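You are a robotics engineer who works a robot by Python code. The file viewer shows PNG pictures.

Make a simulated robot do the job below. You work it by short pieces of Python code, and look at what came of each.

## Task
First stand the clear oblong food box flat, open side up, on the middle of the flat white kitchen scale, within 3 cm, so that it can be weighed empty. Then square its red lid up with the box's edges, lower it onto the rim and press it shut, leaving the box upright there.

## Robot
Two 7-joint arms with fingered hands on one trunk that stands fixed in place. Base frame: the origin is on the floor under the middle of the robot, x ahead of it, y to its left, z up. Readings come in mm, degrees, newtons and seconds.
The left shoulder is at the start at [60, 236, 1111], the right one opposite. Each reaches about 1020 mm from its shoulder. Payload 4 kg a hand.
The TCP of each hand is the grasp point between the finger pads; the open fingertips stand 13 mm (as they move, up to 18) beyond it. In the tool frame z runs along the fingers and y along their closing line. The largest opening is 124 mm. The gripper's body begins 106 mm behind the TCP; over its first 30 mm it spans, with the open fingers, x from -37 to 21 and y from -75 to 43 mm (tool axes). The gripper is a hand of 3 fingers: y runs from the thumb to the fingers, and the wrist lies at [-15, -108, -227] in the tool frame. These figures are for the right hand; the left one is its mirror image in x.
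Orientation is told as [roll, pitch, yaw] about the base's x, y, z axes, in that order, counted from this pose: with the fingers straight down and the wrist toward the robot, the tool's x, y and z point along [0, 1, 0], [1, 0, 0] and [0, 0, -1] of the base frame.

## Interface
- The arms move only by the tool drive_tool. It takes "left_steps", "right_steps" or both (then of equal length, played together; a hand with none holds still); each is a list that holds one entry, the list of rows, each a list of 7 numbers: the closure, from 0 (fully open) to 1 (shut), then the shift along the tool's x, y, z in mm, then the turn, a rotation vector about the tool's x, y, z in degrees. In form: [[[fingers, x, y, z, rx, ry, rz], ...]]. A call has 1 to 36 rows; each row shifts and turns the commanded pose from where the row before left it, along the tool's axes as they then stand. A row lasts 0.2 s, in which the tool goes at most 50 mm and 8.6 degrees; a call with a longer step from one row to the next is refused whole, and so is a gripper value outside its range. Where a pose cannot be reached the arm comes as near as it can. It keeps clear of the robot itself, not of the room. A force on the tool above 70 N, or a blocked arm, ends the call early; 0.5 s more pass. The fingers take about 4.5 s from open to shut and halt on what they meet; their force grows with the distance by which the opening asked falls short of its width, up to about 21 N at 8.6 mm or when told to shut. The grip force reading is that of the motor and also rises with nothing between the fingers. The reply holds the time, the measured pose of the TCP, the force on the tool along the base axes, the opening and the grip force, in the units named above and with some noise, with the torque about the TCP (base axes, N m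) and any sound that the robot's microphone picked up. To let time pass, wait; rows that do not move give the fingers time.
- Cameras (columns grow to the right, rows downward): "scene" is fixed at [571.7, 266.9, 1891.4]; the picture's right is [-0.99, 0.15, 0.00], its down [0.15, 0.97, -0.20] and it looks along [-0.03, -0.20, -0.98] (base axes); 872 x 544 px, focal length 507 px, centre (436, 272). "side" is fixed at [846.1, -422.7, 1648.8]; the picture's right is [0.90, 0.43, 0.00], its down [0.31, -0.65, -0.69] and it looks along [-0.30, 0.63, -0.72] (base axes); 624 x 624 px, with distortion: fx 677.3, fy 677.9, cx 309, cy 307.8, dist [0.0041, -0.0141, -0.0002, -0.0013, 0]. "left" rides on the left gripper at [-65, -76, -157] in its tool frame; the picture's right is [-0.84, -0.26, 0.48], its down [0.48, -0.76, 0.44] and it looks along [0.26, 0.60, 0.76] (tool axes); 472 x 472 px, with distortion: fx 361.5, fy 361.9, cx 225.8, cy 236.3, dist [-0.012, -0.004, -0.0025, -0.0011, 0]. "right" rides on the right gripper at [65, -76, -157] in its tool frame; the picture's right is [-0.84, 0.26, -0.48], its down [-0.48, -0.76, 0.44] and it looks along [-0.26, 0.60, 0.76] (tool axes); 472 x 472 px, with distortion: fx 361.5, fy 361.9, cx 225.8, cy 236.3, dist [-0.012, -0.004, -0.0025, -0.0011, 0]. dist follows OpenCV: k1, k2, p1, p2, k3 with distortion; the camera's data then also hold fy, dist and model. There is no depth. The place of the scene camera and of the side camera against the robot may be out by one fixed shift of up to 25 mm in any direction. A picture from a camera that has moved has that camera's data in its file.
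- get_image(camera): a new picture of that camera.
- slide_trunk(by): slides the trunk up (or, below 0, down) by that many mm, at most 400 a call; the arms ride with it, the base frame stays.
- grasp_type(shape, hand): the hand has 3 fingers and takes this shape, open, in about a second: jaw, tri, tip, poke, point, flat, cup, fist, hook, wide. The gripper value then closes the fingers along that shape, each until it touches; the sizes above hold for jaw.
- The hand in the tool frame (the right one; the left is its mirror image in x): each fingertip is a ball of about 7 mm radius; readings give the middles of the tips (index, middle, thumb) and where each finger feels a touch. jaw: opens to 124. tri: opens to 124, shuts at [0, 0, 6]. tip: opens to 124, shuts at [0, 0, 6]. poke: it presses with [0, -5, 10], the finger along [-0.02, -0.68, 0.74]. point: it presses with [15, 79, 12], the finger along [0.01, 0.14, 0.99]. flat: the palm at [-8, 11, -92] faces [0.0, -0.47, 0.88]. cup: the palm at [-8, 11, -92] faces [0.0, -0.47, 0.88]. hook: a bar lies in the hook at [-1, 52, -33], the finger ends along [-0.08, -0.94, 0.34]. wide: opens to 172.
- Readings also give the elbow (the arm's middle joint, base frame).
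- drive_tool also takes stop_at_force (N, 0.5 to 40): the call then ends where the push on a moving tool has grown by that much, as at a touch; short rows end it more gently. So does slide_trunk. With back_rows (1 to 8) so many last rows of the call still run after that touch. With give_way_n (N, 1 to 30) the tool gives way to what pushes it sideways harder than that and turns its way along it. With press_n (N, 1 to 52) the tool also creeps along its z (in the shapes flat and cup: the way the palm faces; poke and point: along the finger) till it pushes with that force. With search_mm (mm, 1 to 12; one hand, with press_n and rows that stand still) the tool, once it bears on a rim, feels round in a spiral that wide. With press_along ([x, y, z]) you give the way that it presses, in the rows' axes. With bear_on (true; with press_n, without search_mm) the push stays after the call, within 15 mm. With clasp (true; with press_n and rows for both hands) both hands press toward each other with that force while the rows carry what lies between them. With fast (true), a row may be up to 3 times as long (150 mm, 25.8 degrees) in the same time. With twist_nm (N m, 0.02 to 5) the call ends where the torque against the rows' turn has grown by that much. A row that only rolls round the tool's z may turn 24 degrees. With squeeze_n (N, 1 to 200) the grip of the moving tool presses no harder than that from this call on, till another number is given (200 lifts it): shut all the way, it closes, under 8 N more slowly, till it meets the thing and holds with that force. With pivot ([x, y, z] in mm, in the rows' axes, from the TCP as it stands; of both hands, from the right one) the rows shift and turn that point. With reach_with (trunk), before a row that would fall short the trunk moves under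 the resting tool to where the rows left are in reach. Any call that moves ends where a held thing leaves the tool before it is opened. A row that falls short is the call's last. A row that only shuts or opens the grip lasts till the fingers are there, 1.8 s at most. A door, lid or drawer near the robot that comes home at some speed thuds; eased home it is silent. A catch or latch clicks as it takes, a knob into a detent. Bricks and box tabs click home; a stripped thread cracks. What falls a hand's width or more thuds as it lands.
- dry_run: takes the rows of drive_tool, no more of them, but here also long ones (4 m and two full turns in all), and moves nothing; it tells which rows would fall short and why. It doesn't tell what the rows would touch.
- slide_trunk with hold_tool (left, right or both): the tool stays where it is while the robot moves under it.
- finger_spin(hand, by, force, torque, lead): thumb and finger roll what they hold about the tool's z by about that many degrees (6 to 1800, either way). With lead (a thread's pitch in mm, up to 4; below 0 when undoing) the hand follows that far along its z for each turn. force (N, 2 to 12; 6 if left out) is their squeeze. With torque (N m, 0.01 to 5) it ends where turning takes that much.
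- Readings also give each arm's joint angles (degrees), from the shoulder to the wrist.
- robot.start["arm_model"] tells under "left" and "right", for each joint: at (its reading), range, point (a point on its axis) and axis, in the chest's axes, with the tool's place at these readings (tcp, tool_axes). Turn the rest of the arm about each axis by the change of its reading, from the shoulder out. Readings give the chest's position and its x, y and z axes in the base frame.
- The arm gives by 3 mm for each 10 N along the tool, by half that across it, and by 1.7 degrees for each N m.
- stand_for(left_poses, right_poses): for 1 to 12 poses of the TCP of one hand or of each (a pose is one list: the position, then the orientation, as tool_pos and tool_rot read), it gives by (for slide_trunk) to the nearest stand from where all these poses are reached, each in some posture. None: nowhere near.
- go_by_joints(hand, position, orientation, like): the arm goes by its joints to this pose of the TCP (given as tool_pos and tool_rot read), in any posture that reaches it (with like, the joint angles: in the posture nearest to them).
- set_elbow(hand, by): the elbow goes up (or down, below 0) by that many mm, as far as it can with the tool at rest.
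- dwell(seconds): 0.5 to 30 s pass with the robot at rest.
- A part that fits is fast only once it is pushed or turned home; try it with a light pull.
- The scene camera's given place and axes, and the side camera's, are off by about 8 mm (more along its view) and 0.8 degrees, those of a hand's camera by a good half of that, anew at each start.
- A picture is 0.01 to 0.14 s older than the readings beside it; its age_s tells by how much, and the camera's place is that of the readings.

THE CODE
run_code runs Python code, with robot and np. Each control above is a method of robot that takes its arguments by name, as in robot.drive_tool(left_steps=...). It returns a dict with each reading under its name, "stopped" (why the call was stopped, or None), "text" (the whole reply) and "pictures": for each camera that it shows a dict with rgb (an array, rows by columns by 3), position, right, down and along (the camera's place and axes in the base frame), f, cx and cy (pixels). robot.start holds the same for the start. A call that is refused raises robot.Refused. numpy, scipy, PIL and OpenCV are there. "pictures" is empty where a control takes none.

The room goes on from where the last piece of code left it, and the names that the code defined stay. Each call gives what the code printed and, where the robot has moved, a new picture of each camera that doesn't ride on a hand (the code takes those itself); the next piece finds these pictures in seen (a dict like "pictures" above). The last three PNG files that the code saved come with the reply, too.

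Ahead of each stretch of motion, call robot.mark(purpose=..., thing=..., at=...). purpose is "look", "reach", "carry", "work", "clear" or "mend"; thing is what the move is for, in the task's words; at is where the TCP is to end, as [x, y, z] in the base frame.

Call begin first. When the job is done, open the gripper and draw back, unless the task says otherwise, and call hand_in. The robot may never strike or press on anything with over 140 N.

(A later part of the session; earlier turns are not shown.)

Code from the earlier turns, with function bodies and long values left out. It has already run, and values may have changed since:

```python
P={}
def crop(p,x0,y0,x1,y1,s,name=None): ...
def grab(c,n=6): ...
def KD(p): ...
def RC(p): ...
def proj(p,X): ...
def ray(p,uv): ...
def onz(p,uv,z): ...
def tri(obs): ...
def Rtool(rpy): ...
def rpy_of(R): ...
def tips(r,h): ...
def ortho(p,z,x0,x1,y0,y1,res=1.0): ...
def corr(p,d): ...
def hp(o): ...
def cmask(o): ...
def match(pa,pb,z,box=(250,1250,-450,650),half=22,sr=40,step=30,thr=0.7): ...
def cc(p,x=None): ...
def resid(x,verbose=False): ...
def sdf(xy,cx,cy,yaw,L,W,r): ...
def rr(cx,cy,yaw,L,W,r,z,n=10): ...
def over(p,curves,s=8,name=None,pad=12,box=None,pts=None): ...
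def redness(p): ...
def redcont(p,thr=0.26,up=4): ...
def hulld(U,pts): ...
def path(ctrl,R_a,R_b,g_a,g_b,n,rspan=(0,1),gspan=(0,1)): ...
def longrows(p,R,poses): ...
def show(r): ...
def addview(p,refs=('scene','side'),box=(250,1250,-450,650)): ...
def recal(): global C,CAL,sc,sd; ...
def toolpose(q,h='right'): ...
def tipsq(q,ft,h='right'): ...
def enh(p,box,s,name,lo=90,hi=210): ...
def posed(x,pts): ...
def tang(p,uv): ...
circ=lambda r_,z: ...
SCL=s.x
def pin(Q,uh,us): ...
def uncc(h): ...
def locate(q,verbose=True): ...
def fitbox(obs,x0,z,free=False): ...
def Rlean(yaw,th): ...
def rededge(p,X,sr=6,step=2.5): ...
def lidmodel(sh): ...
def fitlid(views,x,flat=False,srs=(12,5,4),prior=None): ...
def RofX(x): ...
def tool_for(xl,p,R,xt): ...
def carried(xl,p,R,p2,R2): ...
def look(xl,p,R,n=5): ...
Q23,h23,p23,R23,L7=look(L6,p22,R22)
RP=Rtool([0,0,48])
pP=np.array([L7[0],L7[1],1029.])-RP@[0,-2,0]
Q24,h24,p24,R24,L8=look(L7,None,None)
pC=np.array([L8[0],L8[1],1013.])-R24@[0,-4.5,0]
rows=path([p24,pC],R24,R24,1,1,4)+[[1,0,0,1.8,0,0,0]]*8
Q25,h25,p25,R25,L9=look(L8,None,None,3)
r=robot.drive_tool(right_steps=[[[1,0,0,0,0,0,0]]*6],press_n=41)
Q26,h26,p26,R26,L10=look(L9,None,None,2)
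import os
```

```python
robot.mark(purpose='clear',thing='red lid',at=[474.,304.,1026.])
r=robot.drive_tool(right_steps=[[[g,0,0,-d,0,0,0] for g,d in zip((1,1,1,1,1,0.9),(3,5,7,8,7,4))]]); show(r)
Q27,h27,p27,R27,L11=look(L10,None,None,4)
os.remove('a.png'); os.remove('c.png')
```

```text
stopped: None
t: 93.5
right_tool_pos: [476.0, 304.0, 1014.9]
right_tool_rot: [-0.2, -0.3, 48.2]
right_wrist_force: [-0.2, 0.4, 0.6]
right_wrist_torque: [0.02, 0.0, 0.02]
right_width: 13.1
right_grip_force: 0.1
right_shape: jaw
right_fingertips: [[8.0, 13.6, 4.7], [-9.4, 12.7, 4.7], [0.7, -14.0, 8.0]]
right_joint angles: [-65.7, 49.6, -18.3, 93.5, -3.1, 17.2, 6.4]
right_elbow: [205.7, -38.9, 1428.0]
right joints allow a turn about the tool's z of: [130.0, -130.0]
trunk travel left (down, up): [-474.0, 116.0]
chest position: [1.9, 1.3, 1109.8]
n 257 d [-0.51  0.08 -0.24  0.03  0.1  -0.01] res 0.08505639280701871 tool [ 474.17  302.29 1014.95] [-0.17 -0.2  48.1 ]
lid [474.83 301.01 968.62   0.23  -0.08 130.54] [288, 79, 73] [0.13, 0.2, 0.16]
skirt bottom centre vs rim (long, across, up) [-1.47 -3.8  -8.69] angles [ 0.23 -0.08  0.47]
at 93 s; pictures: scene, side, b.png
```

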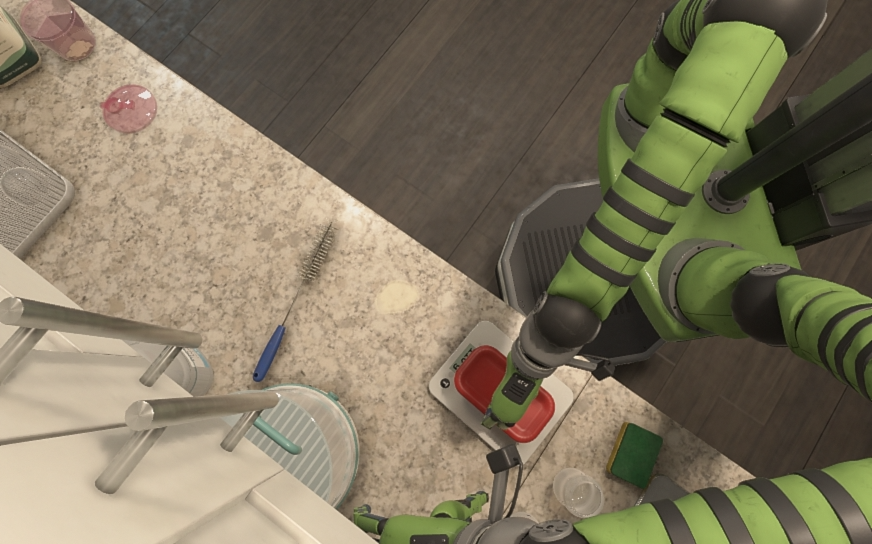

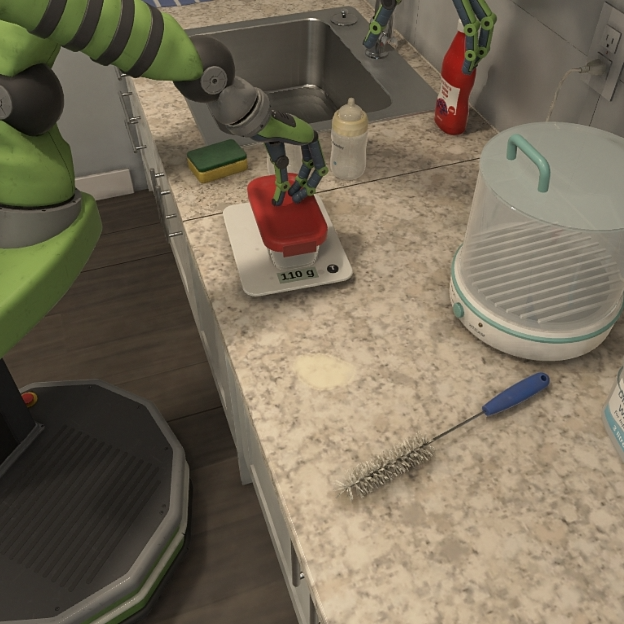

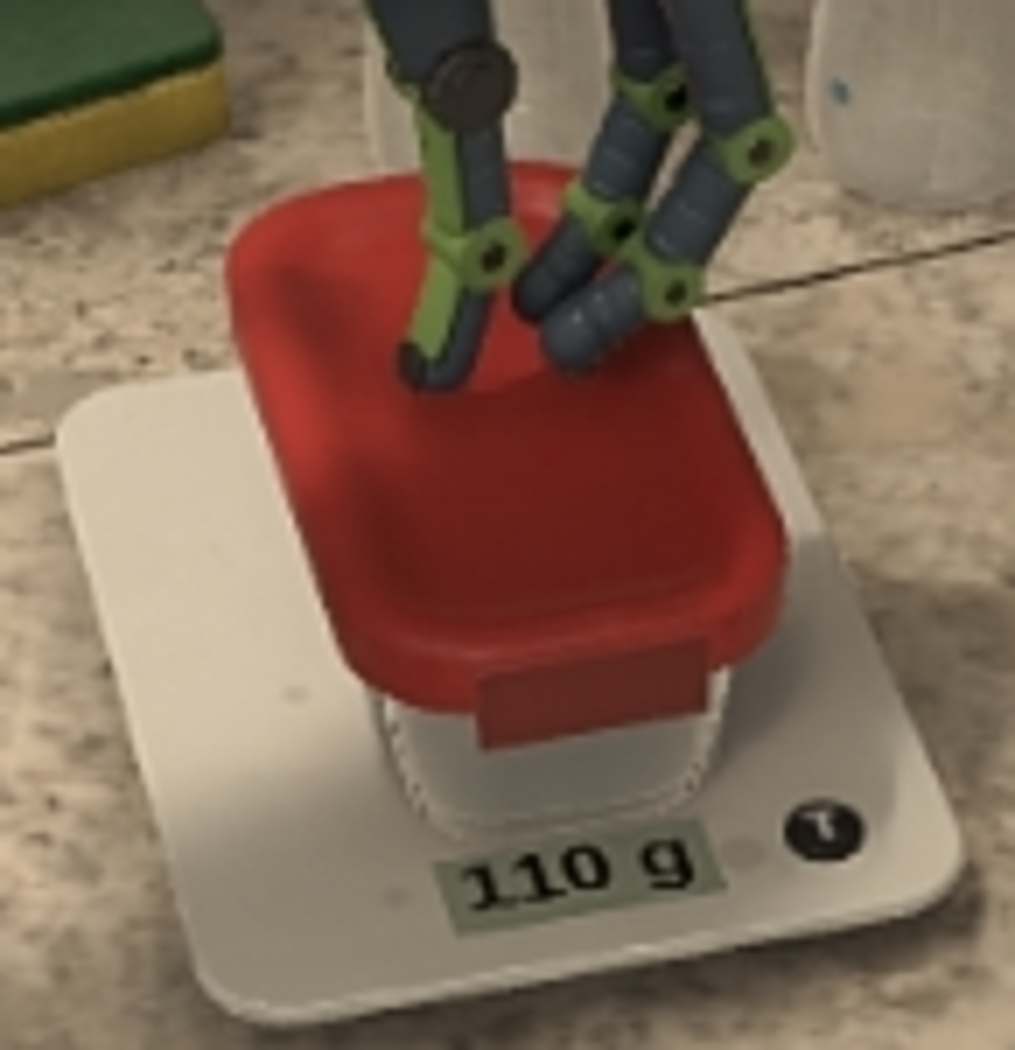

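```python
pE=np.array([540.,-20.,1150.]); RE=Rtool([0,0,22])
rows=path([p27,p27+[0,-5,90],pE],R27,RE,0.9,0,20,rspan=(0.2,1),gspan=(0.1,0.9))
d=robot.dry_run(right_steps=[rows])['text']; print(d); assert 'every row is in reach' in d
robot.mark(purpose='clear',thing='red lid',at=pE.tolist())
r=robot.drive_tool(right_steps=[rows]); show(r)
QE={c:dict(grab(c,4),cam=c) for c in ['scene','side']}
LE=fitlid([cc(QE['scene']),cc(QE['side'])],L11,srs=(4,4)); print('from scale middle',np.linalg.norm(LE[:2]-SCL[:2]))
over(cc(QE['scene']),[rr(*SCL)],6,'a.png',box=(420,310,585,475))
crop(np.clip(128+(QE['scene']['rgb']-P['scene']['rgb'])*2,0,255),0,0,872,544,1.3,'b.png')
```

```text
rows 20 max step 27.9 2.4
every row is in reach
right fingertips at the last pose, as now bent (base frame): [[549.0, -6.0, 1145.0], [556.0, -22.0, 1144.0], [527.0, -23.0, 1141.0]]
stopped: None
t: 97.8
right_tool_pos: [539.5, -19.0, 1147.8]
right_tool_rot: [0.2, 0.0, 22.1]
right_wrist_force: [0.5, -0.5, 0.0]
right_wrist_torque: [-0.05, -0.01, 0.0]
right_width: 117.3
right_grip_force: 0.1
right_shape: jaw
right_fingertips: [[9.0, 69.2, 5.3], [-8.6, 69.5, 5.4], [-0.3, -69.5, 1.4]]
right_joint angles: [-68.1, 16.9, -42.0, 112.5, -17.6, 27.5, 15.7]
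right_elbow: [140.5, -247.2, 1505.0]
right joints allow a turn about the tool's z of: [160.0, -170.0]
trunk travel left (down, up): [-474.0, 116.0]
chest position: [2.3, -0.0, 1110.4]
lid [474.79 301.01 968.61   0.2   -0.04 130.37] [110, 70] [0.1, 0.13]
from scale middle 2.6870203316090913
at 98 s; pictures: scene, side, a.png, b.png
```

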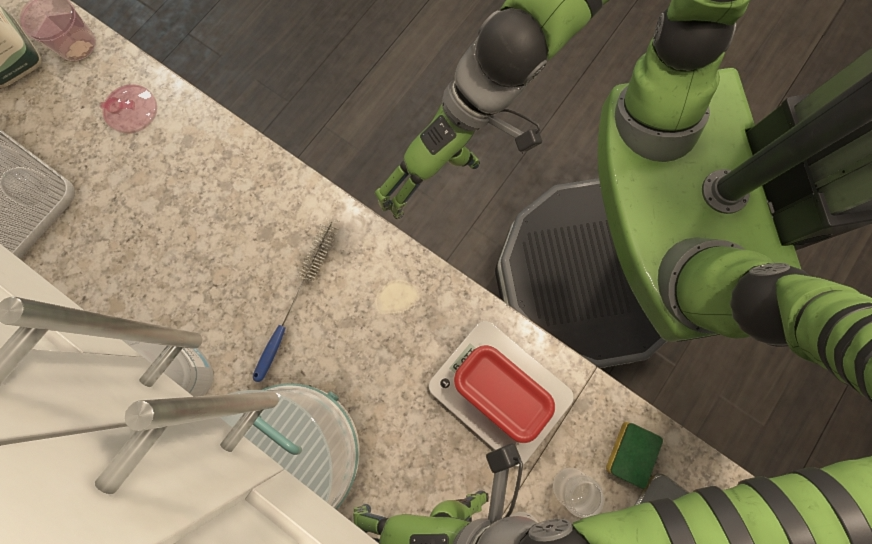

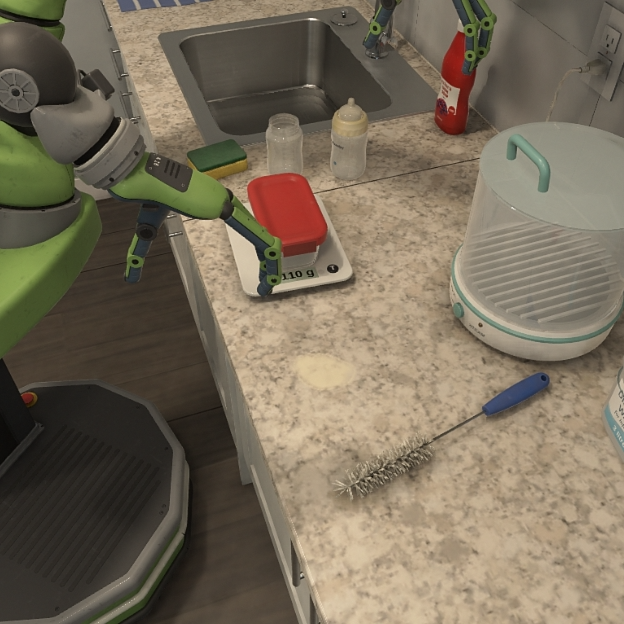

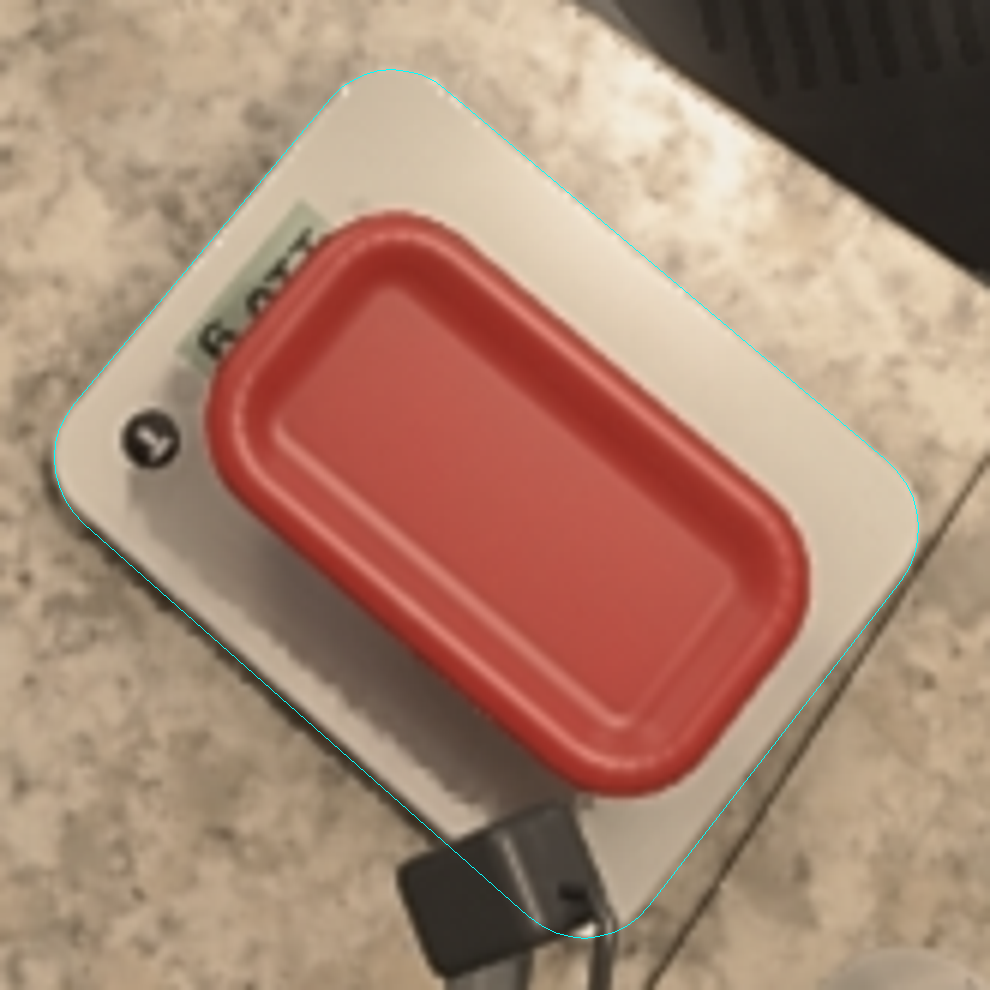

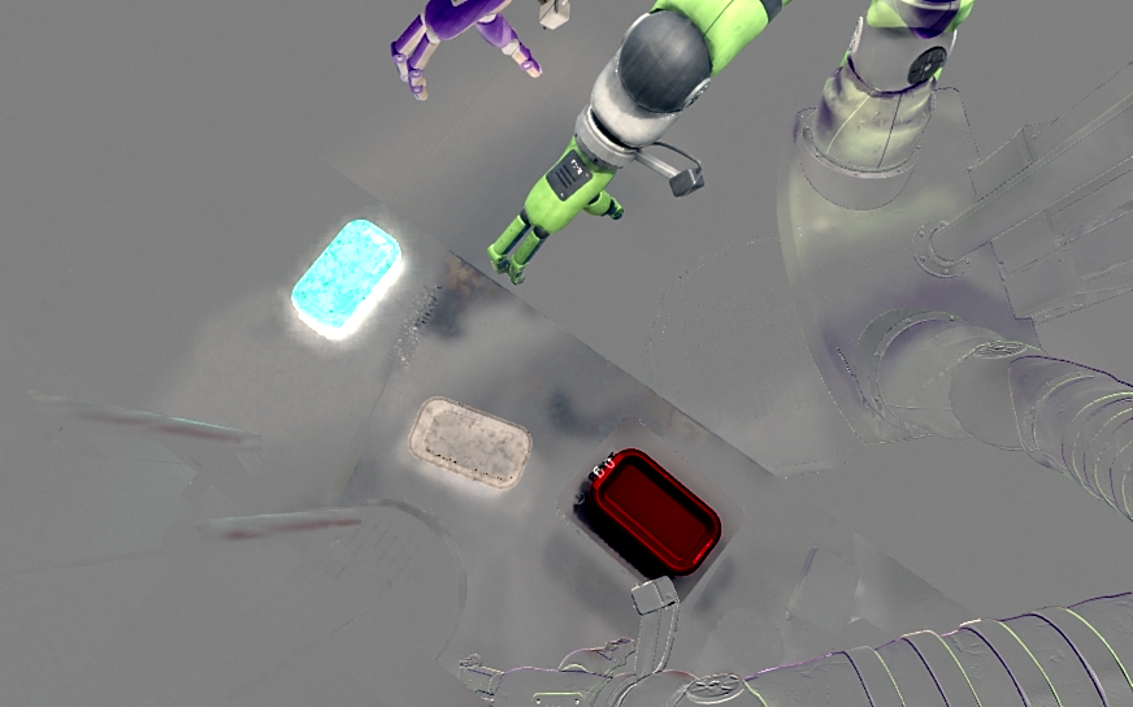

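Request:
hand_in()

```text
Handed in.
```

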